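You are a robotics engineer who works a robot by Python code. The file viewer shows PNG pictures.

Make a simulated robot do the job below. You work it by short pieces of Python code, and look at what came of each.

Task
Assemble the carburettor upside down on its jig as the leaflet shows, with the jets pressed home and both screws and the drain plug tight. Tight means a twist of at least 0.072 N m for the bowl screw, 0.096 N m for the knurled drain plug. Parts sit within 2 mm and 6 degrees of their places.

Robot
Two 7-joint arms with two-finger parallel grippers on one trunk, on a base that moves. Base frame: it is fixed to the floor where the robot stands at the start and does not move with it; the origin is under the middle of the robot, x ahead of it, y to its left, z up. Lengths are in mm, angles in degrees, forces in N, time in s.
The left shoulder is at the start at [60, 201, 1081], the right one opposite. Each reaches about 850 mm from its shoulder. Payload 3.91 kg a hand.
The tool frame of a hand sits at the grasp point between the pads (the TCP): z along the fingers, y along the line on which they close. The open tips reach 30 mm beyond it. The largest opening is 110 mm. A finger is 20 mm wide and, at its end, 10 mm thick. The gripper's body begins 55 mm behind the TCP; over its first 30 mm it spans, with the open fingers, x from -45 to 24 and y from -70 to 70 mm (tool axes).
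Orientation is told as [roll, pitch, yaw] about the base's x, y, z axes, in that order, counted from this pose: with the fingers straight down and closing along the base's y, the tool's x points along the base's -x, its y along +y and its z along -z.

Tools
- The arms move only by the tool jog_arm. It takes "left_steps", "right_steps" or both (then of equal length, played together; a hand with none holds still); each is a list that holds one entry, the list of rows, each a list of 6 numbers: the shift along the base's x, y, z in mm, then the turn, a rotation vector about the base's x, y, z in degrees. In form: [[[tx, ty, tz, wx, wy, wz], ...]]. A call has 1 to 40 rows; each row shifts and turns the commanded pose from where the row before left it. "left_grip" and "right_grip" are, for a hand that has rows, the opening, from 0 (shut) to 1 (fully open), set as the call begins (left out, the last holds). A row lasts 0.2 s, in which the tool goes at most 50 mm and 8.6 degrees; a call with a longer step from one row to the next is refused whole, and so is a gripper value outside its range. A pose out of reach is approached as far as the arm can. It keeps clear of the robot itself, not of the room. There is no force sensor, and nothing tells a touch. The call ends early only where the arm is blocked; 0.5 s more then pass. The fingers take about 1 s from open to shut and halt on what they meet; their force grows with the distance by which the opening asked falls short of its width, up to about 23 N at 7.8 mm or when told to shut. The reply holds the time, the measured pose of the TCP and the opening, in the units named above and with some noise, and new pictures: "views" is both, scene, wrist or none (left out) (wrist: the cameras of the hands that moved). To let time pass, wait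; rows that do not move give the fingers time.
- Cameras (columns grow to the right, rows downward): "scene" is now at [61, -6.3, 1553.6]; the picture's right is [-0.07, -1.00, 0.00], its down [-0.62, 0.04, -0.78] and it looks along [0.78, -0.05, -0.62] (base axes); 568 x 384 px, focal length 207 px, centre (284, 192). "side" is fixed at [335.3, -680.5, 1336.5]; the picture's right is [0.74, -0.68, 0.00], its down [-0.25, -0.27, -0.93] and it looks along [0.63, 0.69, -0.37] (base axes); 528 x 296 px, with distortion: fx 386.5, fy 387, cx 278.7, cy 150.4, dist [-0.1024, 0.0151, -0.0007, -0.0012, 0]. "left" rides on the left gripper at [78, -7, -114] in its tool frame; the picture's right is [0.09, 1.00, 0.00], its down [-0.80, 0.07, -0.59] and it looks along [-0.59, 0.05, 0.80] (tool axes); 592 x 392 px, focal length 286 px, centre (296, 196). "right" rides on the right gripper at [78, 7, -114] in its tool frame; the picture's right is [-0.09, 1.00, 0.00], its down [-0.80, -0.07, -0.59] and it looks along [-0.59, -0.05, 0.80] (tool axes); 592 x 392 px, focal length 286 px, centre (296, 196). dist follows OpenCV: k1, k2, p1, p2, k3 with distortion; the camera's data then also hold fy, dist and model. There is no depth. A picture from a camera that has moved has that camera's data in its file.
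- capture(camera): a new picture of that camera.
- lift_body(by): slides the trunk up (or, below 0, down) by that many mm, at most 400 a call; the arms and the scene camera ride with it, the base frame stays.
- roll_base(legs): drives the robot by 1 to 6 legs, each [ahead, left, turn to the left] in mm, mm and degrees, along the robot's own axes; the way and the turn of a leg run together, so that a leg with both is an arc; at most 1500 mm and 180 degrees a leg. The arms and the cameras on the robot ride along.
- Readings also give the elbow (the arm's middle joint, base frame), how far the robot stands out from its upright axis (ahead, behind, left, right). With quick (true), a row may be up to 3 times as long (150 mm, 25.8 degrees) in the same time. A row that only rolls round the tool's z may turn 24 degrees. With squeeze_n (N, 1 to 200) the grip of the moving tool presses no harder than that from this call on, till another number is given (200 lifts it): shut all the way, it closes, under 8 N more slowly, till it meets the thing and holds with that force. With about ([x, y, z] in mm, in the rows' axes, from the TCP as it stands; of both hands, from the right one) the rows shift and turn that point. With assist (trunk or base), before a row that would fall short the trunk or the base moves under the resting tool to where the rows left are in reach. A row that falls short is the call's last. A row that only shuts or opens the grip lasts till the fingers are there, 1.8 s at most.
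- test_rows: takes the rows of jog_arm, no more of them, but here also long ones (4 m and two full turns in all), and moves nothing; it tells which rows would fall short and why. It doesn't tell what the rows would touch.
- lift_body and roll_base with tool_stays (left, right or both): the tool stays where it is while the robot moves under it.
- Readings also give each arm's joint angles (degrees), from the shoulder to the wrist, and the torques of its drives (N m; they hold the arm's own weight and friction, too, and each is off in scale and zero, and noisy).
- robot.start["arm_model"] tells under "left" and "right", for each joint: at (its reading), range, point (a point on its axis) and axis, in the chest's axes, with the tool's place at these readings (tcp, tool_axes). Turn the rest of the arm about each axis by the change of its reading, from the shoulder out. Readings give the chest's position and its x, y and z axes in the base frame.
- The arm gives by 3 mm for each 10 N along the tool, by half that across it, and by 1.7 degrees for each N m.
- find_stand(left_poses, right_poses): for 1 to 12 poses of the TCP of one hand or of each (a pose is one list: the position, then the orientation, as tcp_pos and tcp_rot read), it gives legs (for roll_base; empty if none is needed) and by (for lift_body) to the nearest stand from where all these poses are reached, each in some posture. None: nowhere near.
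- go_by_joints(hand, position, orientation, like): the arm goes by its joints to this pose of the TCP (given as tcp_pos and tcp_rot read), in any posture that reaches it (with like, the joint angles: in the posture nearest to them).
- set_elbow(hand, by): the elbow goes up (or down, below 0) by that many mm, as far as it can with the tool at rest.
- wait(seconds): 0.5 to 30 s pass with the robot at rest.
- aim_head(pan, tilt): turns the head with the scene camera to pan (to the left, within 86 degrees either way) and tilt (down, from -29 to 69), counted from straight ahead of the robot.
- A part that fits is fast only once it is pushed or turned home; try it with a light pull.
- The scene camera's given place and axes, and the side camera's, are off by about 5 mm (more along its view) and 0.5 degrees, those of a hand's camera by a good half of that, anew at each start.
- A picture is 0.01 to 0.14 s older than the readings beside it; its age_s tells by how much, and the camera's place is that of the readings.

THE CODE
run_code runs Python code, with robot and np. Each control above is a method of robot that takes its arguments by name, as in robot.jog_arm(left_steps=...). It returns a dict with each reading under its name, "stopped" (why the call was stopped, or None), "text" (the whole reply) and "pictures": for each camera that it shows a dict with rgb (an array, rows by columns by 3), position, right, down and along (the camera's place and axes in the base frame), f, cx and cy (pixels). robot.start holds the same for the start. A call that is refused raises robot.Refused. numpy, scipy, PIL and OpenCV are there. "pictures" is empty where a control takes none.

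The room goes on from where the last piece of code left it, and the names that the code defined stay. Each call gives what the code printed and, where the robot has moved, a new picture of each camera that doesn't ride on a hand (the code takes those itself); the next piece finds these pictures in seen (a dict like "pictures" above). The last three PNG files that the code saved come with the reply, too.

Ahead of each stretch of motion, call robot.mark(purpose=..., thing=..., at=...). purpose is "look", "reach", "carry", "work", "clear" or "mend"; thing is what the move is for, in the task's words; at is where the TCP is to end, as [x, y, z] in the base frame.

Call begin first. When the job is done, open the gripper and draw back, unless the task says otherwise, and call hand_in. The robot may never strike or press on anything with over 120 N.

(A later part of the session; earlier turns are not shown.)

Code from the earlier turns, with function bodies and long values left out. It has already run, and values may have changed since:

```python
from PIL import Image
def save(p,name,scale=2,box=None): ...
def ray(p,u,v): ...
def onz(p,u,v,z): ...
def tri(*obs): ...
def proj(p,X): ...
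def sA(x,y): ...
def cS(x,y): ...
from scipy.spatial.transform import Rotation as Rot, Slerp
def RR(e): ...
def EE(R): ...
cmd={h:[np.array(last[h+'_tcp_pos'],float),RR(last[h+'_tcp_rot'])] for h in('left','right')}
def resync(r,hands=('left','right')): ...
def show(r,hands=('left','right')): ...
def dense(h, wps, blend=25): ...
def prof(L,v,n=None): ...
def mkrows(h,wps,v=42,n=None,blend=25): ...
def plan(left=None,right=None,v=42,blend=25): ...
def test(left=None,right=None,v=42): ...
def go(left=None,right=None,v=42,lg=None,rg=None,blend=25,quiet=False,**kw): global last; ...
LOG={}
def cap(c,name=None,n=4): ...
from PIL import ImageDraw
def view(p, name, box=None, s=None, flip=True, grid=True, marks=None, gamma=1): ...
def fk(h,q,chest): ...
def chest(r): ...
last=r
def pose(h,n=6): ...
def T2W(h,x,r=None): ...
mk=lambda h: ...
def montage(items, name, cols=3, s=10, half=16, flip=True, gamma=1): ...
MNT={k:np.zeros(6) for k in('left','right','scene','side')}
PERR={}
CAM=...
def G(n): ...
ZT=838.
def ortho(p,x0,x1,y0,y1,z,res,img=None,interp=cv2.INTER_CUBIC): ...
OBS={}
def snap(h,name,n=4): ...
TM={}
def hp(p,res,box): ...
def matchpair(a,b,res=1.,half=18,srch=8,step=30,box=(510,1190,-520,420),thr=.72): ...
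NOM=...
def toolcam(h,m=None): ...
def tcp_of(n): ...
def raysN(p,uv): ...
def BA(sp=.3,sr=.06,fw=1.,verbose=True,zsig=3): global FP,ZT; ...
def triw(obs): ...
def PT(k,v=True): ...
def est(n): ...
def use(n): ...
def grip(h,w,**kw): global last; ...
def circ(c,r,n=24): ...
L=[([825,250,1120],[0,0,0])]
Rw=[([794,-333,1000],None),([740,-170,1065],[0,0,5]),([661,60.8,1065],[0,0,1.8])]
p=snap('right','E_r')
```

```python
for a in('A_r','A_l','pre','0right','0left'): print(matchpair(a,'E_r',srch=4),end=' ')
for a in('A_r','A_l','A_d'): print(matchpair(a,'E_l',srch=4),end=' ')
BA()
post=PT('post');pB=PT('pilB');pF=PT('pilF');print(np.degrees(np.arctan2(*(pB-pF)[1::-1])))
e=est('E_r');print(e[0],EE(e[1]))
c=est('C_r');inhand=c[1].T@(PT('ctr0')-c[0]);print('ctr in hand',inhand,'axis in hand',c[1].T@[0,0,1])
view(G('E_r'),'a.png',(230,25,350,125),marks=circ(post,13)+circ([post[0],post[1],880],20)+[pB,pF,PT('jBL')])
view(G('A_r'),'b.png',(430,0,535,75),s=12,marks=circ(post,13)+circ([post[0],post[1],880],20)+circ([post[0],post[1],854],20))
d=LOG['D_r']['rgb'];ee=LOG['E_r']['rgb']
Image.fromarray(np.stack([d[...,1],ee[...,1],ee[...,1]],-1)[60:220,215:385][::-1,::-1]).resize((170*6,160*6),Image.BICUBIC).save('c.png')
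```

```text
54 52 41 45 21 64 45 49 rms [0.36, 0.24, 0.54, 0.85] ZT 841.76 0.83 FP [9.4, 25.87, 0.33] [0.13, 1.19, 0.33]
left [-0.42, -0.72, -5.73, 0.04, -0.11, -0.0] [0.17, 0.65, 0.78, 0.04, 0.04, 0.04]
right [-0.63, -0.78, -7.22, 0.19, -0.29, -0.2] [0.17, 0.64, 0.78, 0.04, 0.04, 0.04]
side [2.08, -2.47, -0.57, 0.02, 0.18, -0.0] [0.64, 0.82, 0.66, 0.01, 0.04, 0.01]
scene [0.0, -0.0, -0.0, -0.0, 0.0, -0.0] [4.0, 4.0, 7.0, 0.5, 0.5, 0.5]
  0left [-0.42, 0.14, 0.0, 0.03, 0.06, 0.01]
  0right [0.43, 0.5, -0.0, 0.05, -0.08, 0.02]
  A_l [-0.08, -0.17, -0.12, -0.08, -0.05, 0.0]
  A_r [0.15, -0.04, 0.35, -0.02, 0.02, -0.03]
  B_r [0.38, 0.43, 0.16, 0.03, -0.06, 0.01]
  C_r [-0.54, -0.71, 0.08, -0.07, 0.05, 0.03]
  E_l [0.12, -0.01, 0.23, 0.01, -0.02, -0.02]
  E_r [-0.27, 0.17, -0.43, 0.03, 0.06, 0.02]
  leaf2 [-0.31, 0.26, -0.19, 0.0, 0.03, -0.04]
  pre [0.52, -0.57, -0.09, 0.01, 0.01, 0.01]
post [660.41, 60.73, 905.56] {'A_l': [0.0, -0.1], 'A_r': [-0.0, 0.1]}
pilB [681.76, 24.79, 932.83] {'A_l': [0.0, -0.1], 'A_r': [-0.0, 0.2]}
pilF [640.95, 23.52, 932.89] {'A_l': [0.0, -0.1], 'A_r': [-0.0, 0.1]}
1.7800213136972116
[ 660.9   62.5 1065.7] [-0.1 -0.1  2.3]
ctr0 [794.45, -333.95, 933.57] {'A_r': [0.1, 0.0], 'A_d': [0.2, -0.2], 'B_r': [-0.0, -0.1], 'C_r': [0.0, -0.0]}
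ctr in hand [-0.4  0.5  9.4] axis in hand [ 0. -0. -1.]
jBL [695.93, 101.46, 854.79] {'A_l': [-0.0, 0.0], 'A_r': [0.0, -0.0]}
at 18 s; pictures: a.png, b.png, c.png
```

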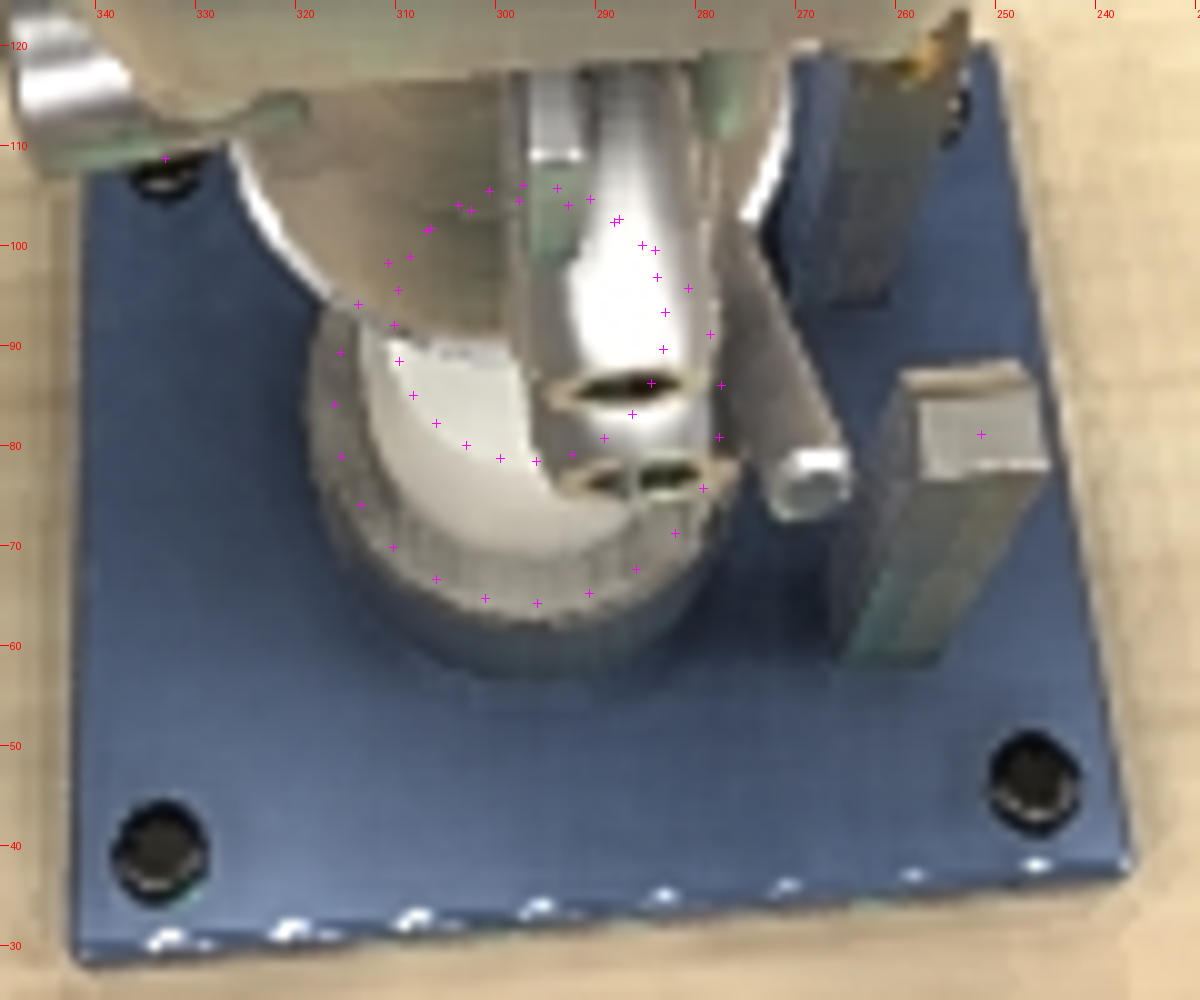

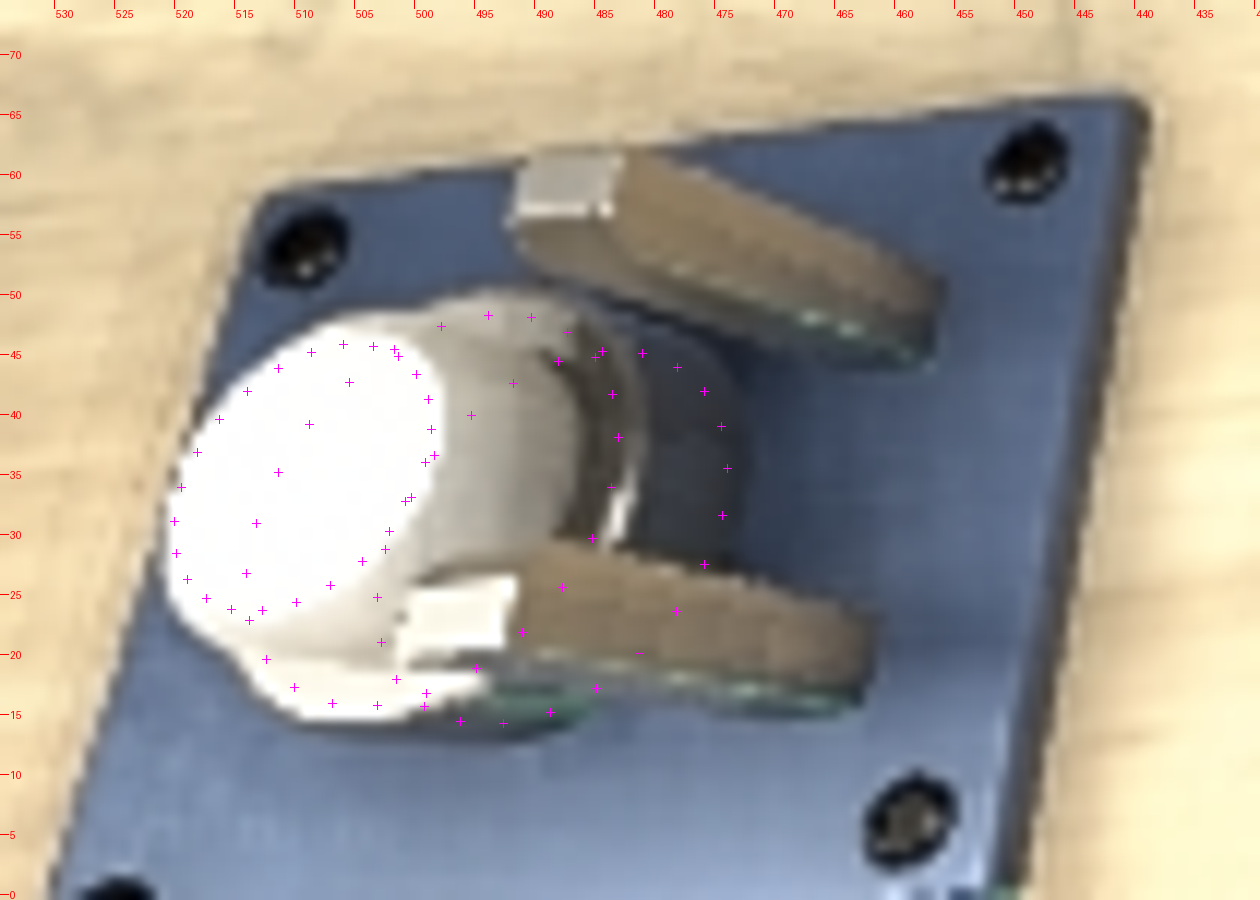

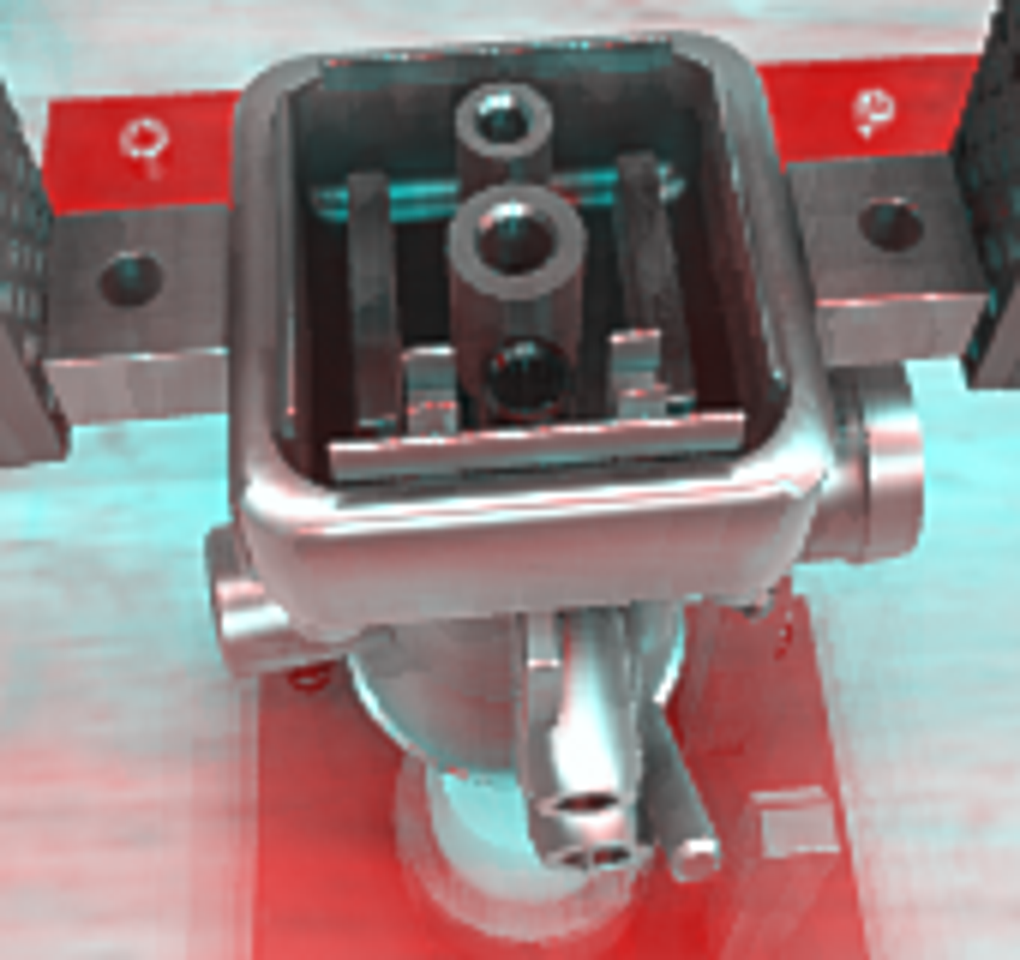

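```python
use('E_r')
robot.mark(purpose='carry',thing='carburettor body',at=[660,60.5,981])
r=go(right=[([659.9,60.5,1040],[0,0,1.8]),([659.9,60.5,1009],None)],v=22,blend=10)
p=snap('right','F_r')
def refine(n,refs,sp=.6,sr=.1,pts=None,v=True):
    # pose-only refinement on bench grain and known points
    for a in refs: matchpair(a,n,srch=4)
    Xs=[];uv=[]
    for k,(ua,ub) in TM.items():
        if k[3]==n: Xs.append(onz(G(k[2]),*ua,ZT));uv.append(ub)
    w=[.4]*len(Xs)
    for X,u in (pts or []): Xs.append(X);uv.append(u);w.append(.15)
    Xs=np.array(Xs);uv=np.array(uv);w=np.array(w)[:,None]
    f=lambda e:np.r_[((projN(corrected(LOG[n],MNT[CAM[n]],e),Xs)-uv)/w).ravel(),e/([sp]*3+[sr]*3)]
    s=least_squares(f,np.zeros(6),loss='soft_l1');PERR[n]=s.x;e=est(n)
    if v: print(n,len(Xs),'pts rms',np.round(np.sqrt(np.mean(s.fun**2)),2),'e',np.round(s.x,2).tolist(),'tcp',np.round(e[0],2).tolist(),np.round(EE(e[1]),2).tolist())
    return e
refine('F_r',['A_r','A_l','E_r','pre'])
view(G('F_r'),'a.png',(230,25,350,145),marks=circ([post[0],post[1],879.5],22)+[pB,pF])
view(snap('side','F_d',8),'b.png',(130,160,210,245),flip=False)
```

```text
right [ 661.5   58.4 1009. ] [0.4 0.1 1.7] w 83.6 q [-37.   49.4  12.5  82.2 -25.3  66.2  58.3] elb [513.9, -193.1, 1339.5]
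t 19.3 stopped None chest [253.3, -57.9, 1079.9] base [249.8, -59.8, -0.3]
 err [ 1.6 -2.1  0. ]
F_r 150 pts rms 0.63 e [0.37, -0.19, 0.63, -0.04, -0.01, 0.05] tcp [659.98, 58.16, 1008.47] [0.25, 0.03, 1.8]
at 19 s; pictures: scene, side, a.png, b.png
```

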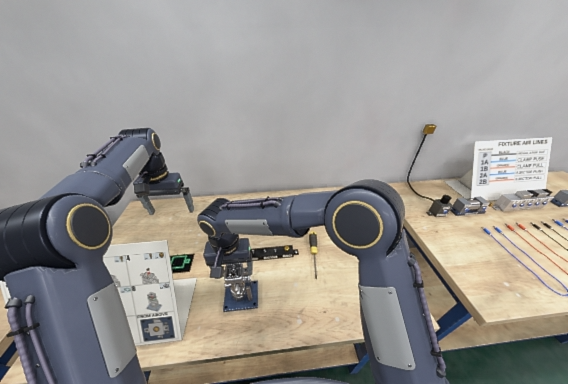

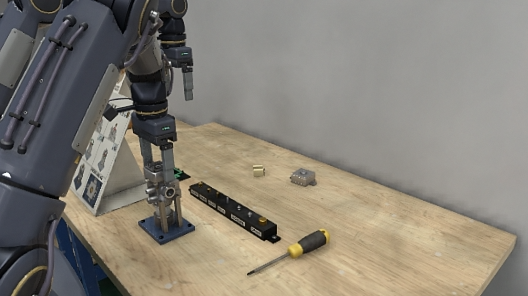

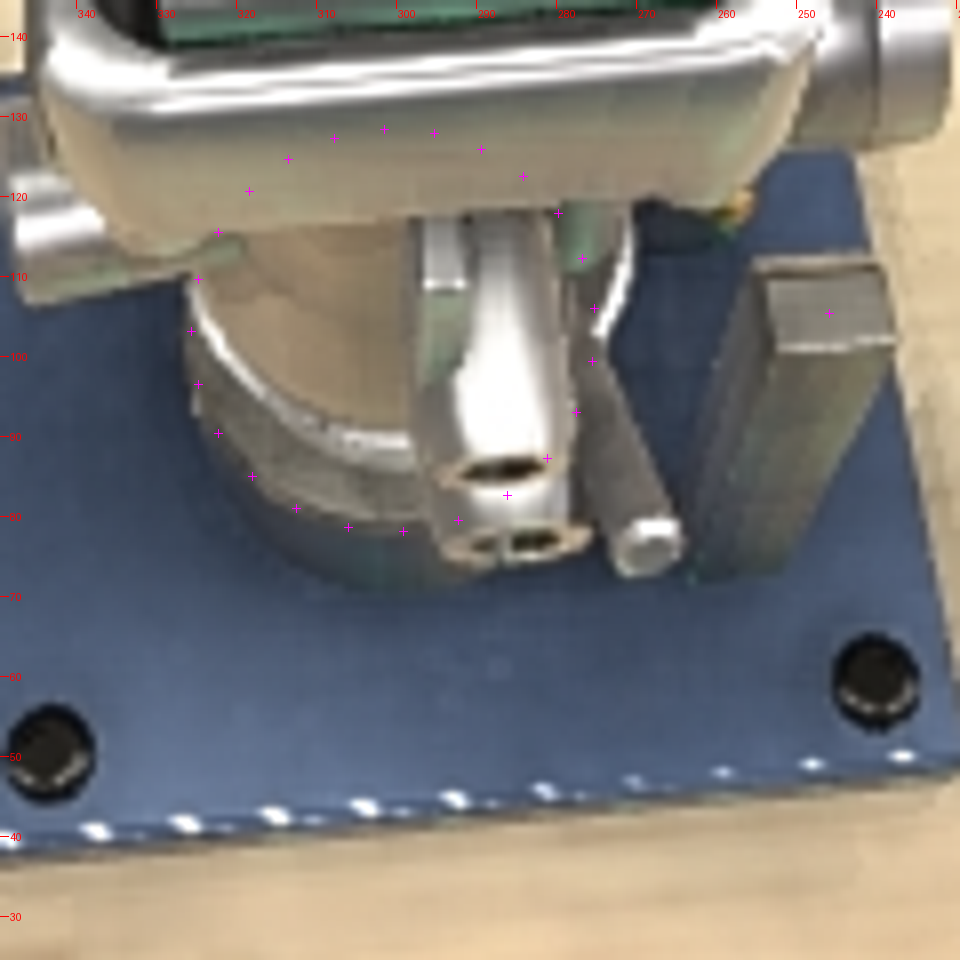

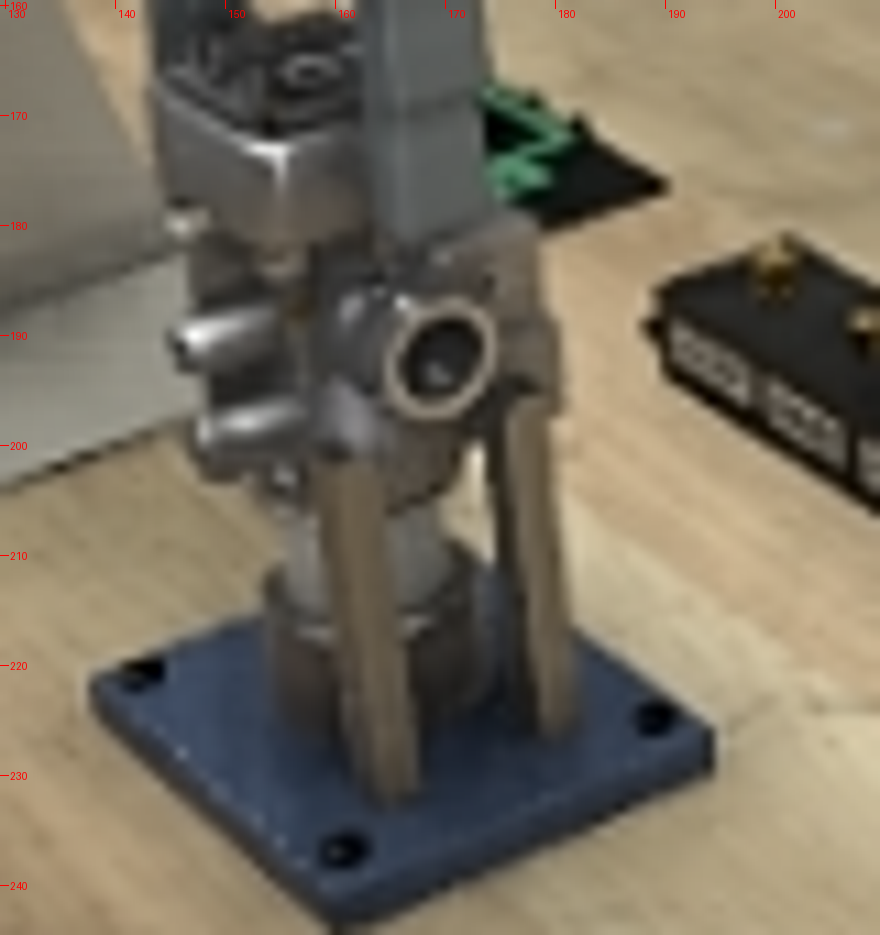

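```python
def rel(h,*ds,v=20,g=None,rot=None,blend=3,**kw):
    p=cmd[h][0].copy();W=[]
    for d in ds: p=p+np.array(d,float);W.append((p.copy(),None))
    if rot is not None: W[-1]=(W[-1][0],Rot.from_rotvec(np.radians(rot)).as_matrix()@cmd[h][1])
    return go(**{h:W,('lg' if h=='left' else 'rg'):g},v=v,blend=blend,**kw)
rel('right',[0,2.0,-1],[0,0,-7],v=4)
snap('right','G_r');refine('G_r',['A_r','A_l','E_r','pre'])
def cmp(a,b,box,name,s=6):
    d=LOG[a]['rgb'];e=LOG[b]['rgb'];x0,y0,x1,y1=box
    Image.fromarray(np.stack([d[...,1],e[...,1],e[...,1]],-1)[y0:y1,x0:x1][::-1,::-1]).resize(((x1-x0)*s,(y1-y0)*s),Image.BICUBIC).save(name)
cmp('F_r','G_r',(215,60,385,220),'a.png')
```

```text
right [ 660.9   59.8 1000.1] [0.4 0.1 1.7] w 83.6 q [-37.   50.2  12.3  82.6 -25.5  65.1  58.5] elb [517.8, -188.7, 1338.7]
t 20.2 stopped None chest [253.3, -57.9, 1079.9] base [249.8, -59.8, -0.3]
 err [ 1.  -2.7 -0.9]
G_r 142 pts rms 0.72 e [0.61, 0.17, -0.33, -0.04, -0.0, 0.07] tcp [659.65, 59.61, 1000.15] [0.23, 0.07, 1.82]
at 20 s; pictures: scene, side, a.png
```

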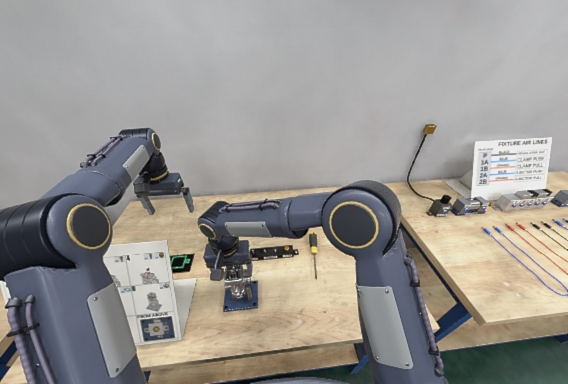

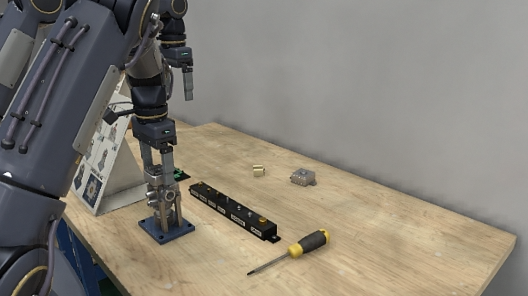

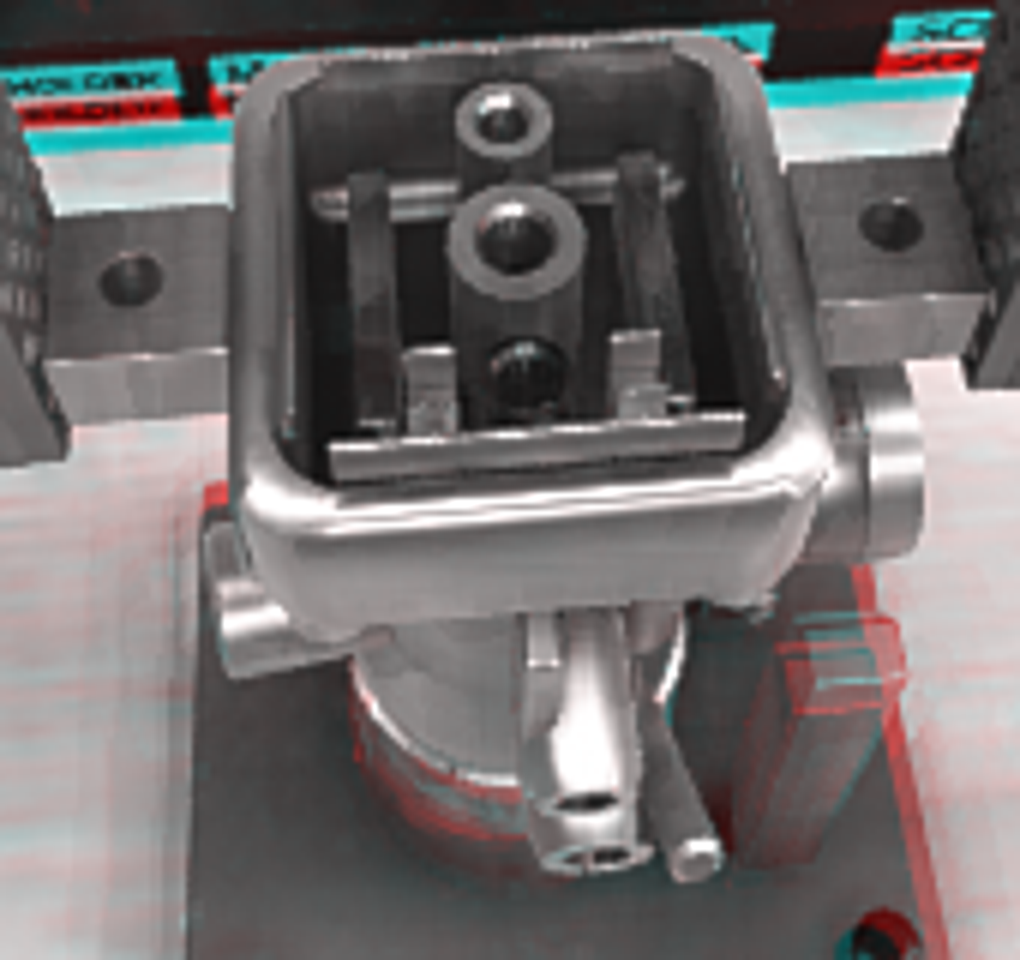

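```python
rel('right',[0.3,0.5,-21],v=7)
snap('right','H_r');refine('H_r',['A_r','A_l','E_r','pre'])
cmp('F_r','H_r',(215,60,385,220),'a.png');view(snap('side','H_d',8),'b.png',(130,160,210,245),flip=False);print(last['right_joint torques'])
```

```text
right [660.1  60.8 984.8] [0.1 0.1 1.6] w 83.6 q [-37.   51.8  11.6  83.3 -26.   62.9  59. ] elb [520.1, -182.0, 1332.5]
t 21.4 stopped None chest [252.1, -58.4, 1079.5] base [249.8, -59.8, -0.3]
 err [-0.1 -2.2  4.8]
H_r 117 pts rms 0.77 e [0.26, 0.09, 0.06, -0.03, 0.04, 0.06] tcp [659.79, 60.43, 983.63] [0.06, 0.02, 1.7]
[-2.78, -10.02, 1.49, -3.2, -0.18, -0.31, -0.01]
at 21 s; pictures: scene, side, a.png, b.png
```

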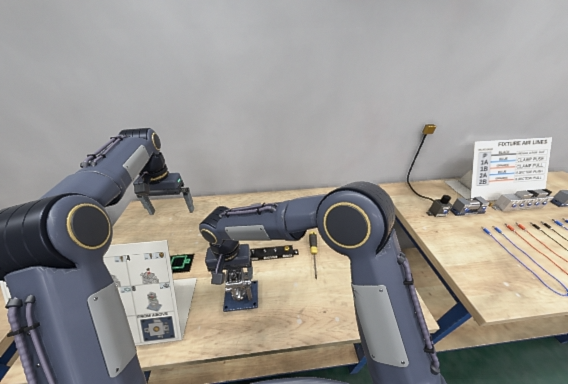

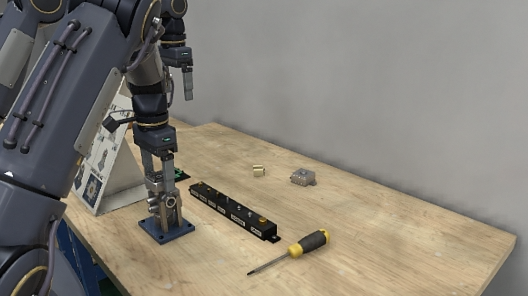

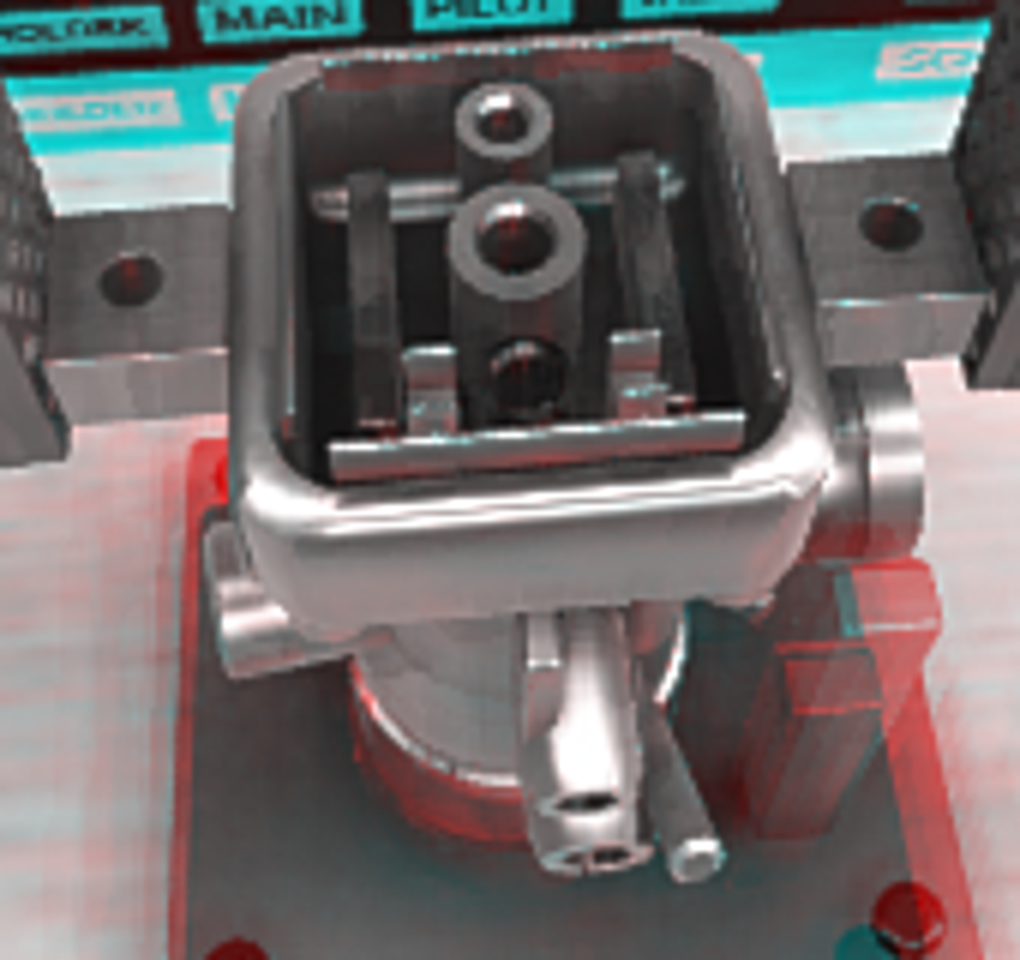

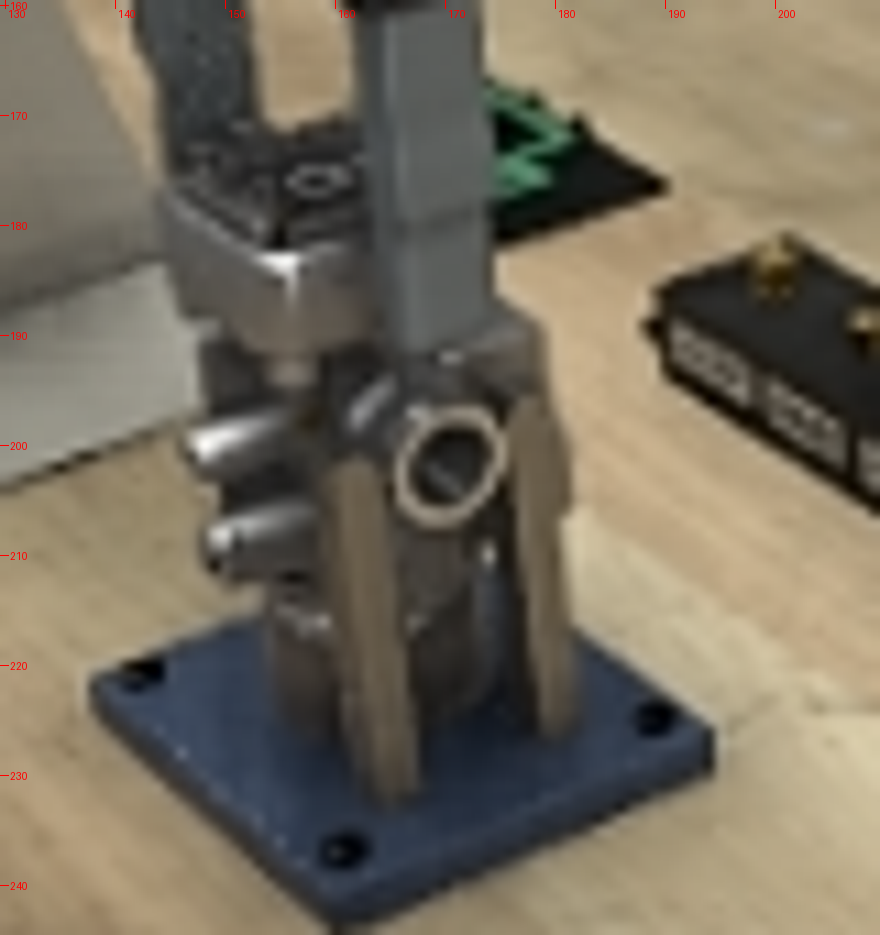

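```python
def oview(items,name,c,half=30,res=.125,cols=3,circles=(),gamma=1,marks=()):
    tiles=[]
    for n,z in items:
        p=G(n) if isinstance(n,str) else n
        im,X=ortho(p,c[0]-half,c[0]+half,c[1]-half,c[1]+half,z,res)
        if gamma!=1: im=(255*(im/255.)**gamma).astype(np.uint8)
        im=Image.fromarray(im);d=ImageDraw.Draw(im);T=lambda x,y:((c[1]+half-y)/res,(c[0]+half-x)/res)
        st=5 if half>12 else 2
        for t in range(int(np.ceil((c[1]-half)/st))*st,int(c[1]+half),st): x,_=T(0,t);d.line([x,0,x,6],fill='red');d.text((x+1,6),str(t),fill='red')
        for t in range(int(np.ceil((c[0]-half)/st))*st,int(c[0]+half),st): _,y=T(t,0);d.line([0,y,6,y],fill='red');d.text((8,y-5),str(t),fill='red')
        for cc in circles:
            for a in np.linspace(0,2*np.pi,36,endpoint=False):
                x,y=T(cc[0]+cc[2]*np.cos(a),cc[1]+cc[2]*np.sin(a));d.ellipse([x-1,y-1,x+1,y+1],fill=(255,0,255))
        for m in marks: x,y=T(m[0],m[1]);d.line([x-4,y,x+4,y],fill=(255,0,255));d.line([x,y-4,x,y+4],fill=(255,0,255))
        d.text((30,im.height-14),f'{n if isinstance(n,str) else ""} z={z:.1f}',fill=(0,255,255));tiles.append(im)
    w=tiles[0].width;rows=-(-len(tiles)//cols);M=Image.new('RGB',(min(cols,len(tiles))*(w+4),rows*(w+4)))
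    for i,t in enumerate(tiles): M.paste(t,((i%cols)*(w+4),(i//cols)*(w+4)))
    M.save(name)
oview([(n,z) for z in(879.5,882.4) for n in('A_r','A_l','F_r','pre')],'a.png',post,half=27,cols=4,circles=[(post[0],post[1],22)])
view(snap('scene','H_s',8),'b.png',(210,255,270,315),flip=False)
view(G('H_r'),'c.png',(250,60,350,140),marks=circ([post[0],post[1],879.5],22))
```

```text
at 21 s; pictures: a.png, b.png, c.png
```

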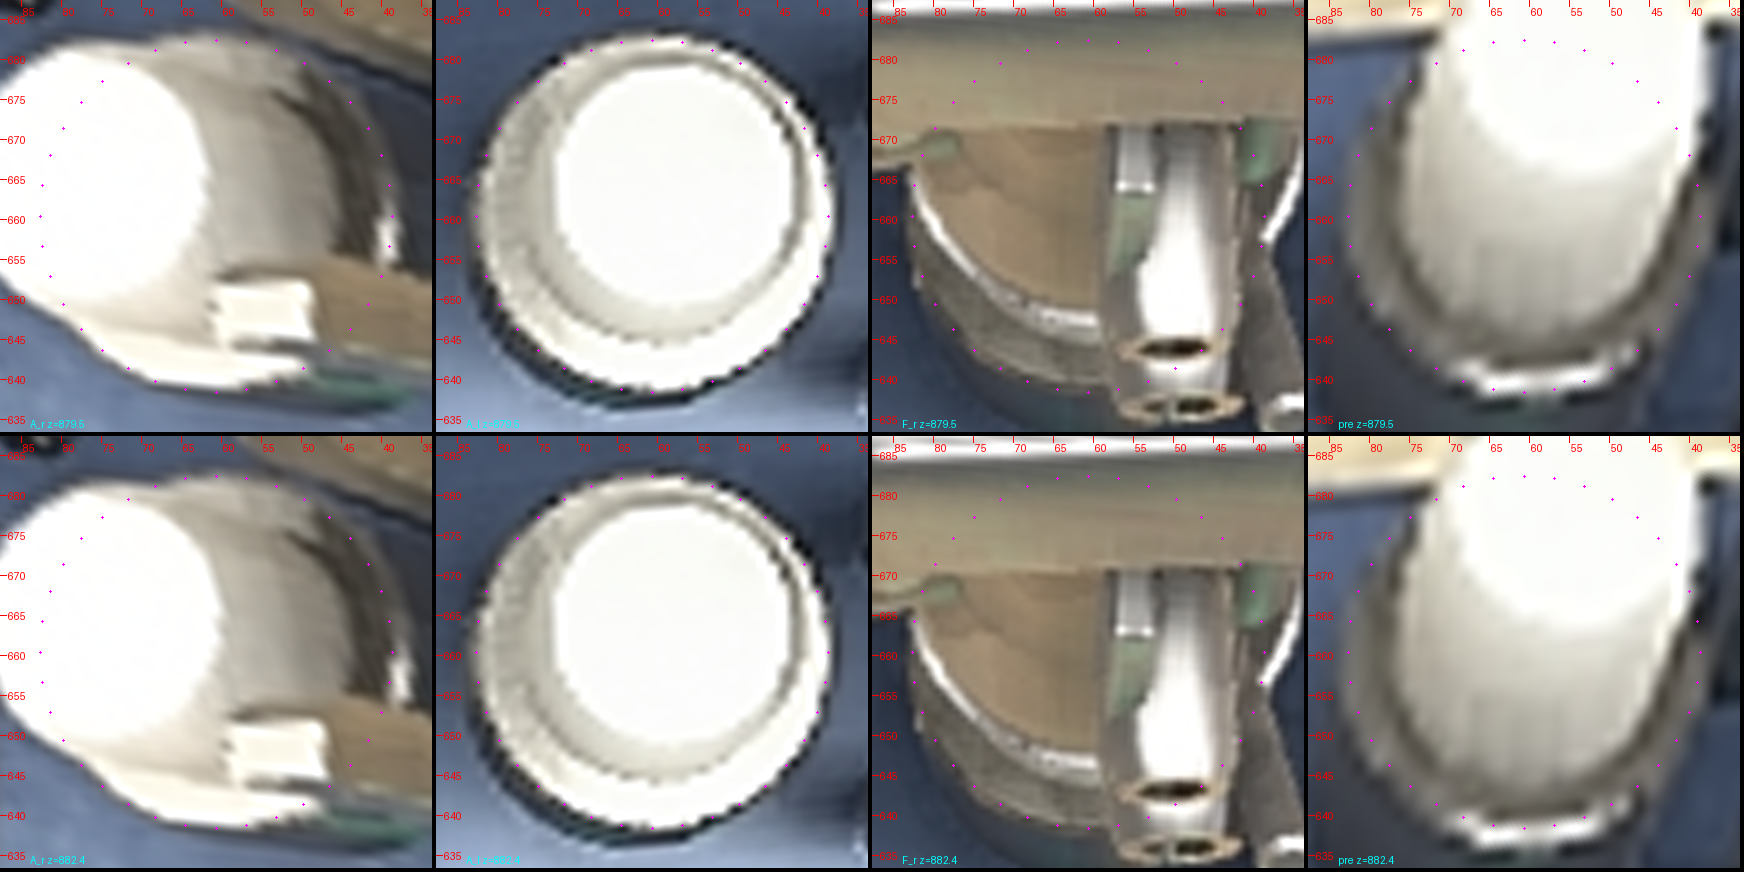

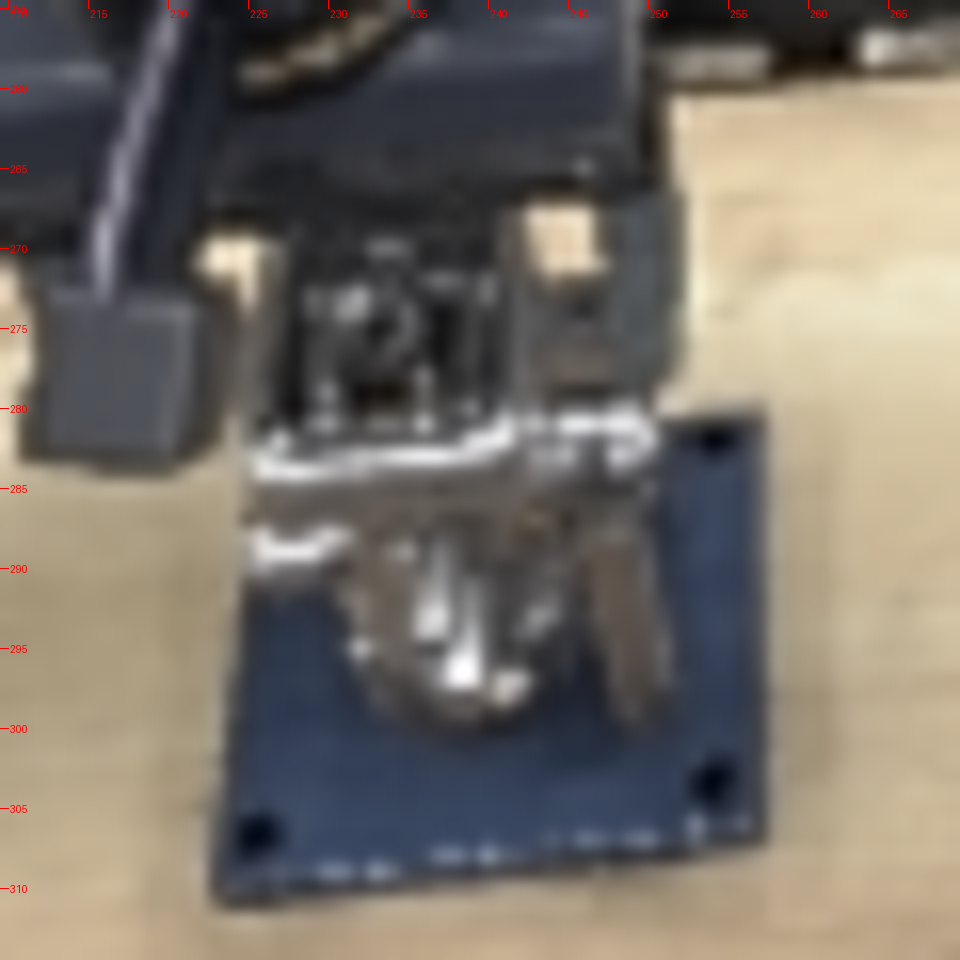

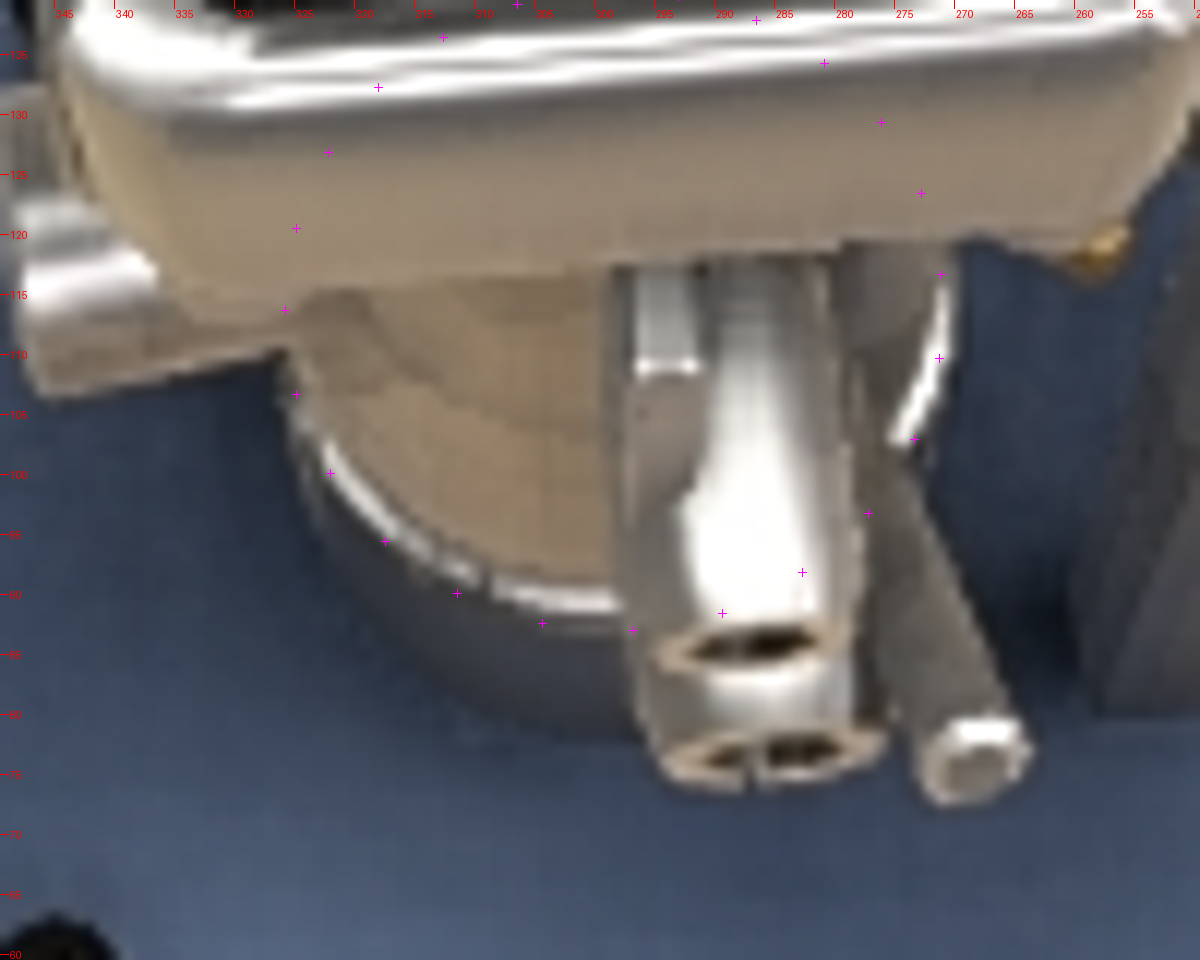

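```python
robot.mark(purpose='work',thing='carburettor body',at=[660,60.5,982])
rel('right',[0,0,-3.5],v=2)
snap('right','I_r');refine('I_r',['A_r','A_l','E_r','pre','H_r'])
cmp('H_r','I_r',(215,40,385,220),'a.png',s=5);print(last['right_joint torques'])
```

```text
right [660.2  60.9 984.7] [0.1 0.2 1.6] w 83.4 q [-37.   51.9  11.6  83.1 -26.   63.1  58.9] elb [521.6, -186.4, 1333.2]
t 22.4 stopped None chest [251.7, -58.4, 1079.4] base [249.8, -59.8, -0.3]
 err [ 0.  -2.1  8.2]
I_r 168 pts rms 0.71 e [0.33, 0.11, 0.17, -0.05, 0.06, 0.05] tcp [659.89, 60.56, 983.59] [0.01, 0.06, 1.71]
[-1.86, -8.16, 0.48, -1.35, -0.31, -0.48, 0.01]
at 22 s; pictures: scene, side, a.png
```

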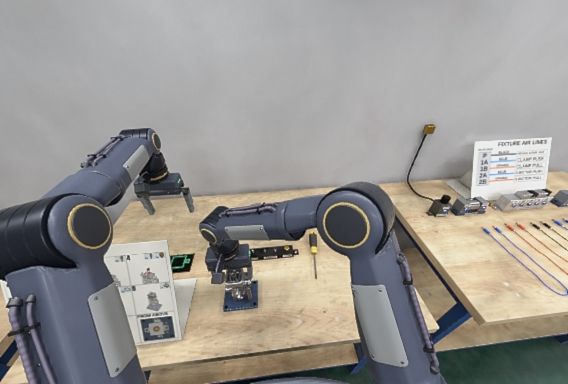

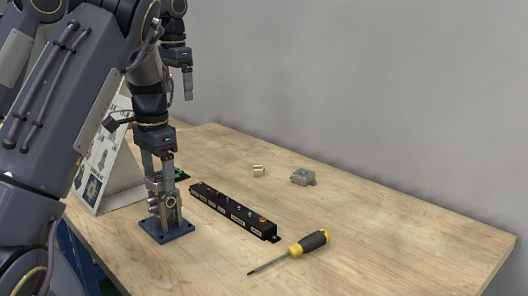

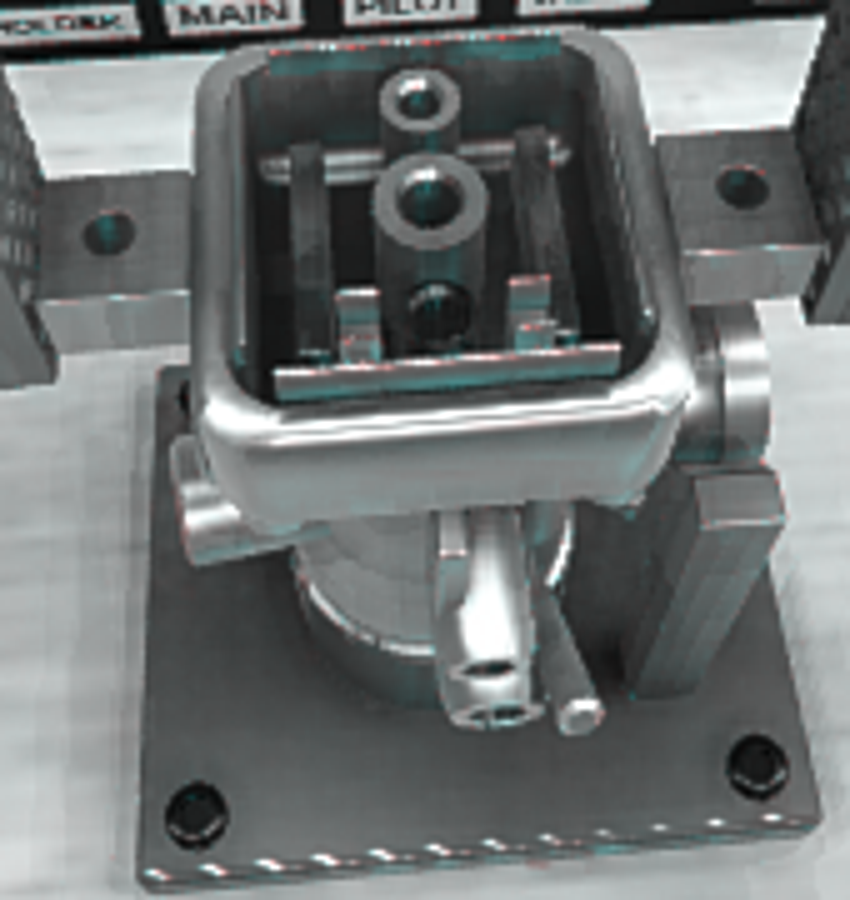

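```python
g={'holder':{'A_l':(308.6,143),'A_r':(516.5,126.7),'E_l':(198.7,46.5)},
'main':{'A_l':(283.6,141.3),'A_r':(491.8,128.6),'E_l':(163.6,44)},
'pilot':{'A_l':(258.7,141),'A_r':(468.7,132),'E_l':(125.6,42)},
'valve':{'A_l':(233,140),'A_r':(445,134.6),'E_l':(87.8,39.2)},
'scr1':{'A_l':(205.3,136.2),'A_r':(416.7,136.5),'E_l':(50.3,35.8)},
'scr2':{'A_l':(179.7,134.6),'A_r':(393.5,138.6),'E_l':(12.7,32.6)},
'plug':{'A_l':(150,134),'A_r':(368,142.2)}}
OBS.update(g)
for k in g: PT(k)
montage([(G(n),*g[k][n],k+' '+n) for n in('A_l','A_r','E_l') for k in list(g)[:6]],'a.png',cols=6,s=14,half=10)
view(G('H_r'),'b.png',(200,195,400,245),s=8)
```

```text
holder [808.99, 138.91, 876.88] {'A_l': [-0.2, -0.0], 'A_r': [0.2, 0.1], 'E_l': [0.2, -0.0]}
main [810.06, 98.96, 875.42] {'A_l': [0.0, -0.1], 'A_r': [-0.1, 0.5], 'E_l': [0.0, -0.2]}
pilot [810.89, 59.02, 879.77] {'A_l': [-0.2, -0.2], 'A_r': [0.1, 0.5], 'E_l': [0.2, -0.2]}
valve [811.52, 18.84, 881.49] {'A_l': [-0.1, -0.4], 'A_r': [0.0, 0.7], 'E_l': [0.1, -0.1]}
scr1 [813.05, -26.31, 874.51] {'A_l': [-0.1, 0.1], 'A_r': [-0.0, 0.1], 'E_l': [0.1, -0.2]}
scr2 [813.4, -66.37, 874.99] {'A_l': [-0.1, -0.0], 'A_r': [0.0, 0.2], 'E_l': [0.1, -0.2]}
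plug [814.62, -111.32, 878.36] {'A_l': [-0.0, -0.2], 'A_r': [0.0, 0.1]}
at 22 s; pictures: t.png, a.png, b.png
```

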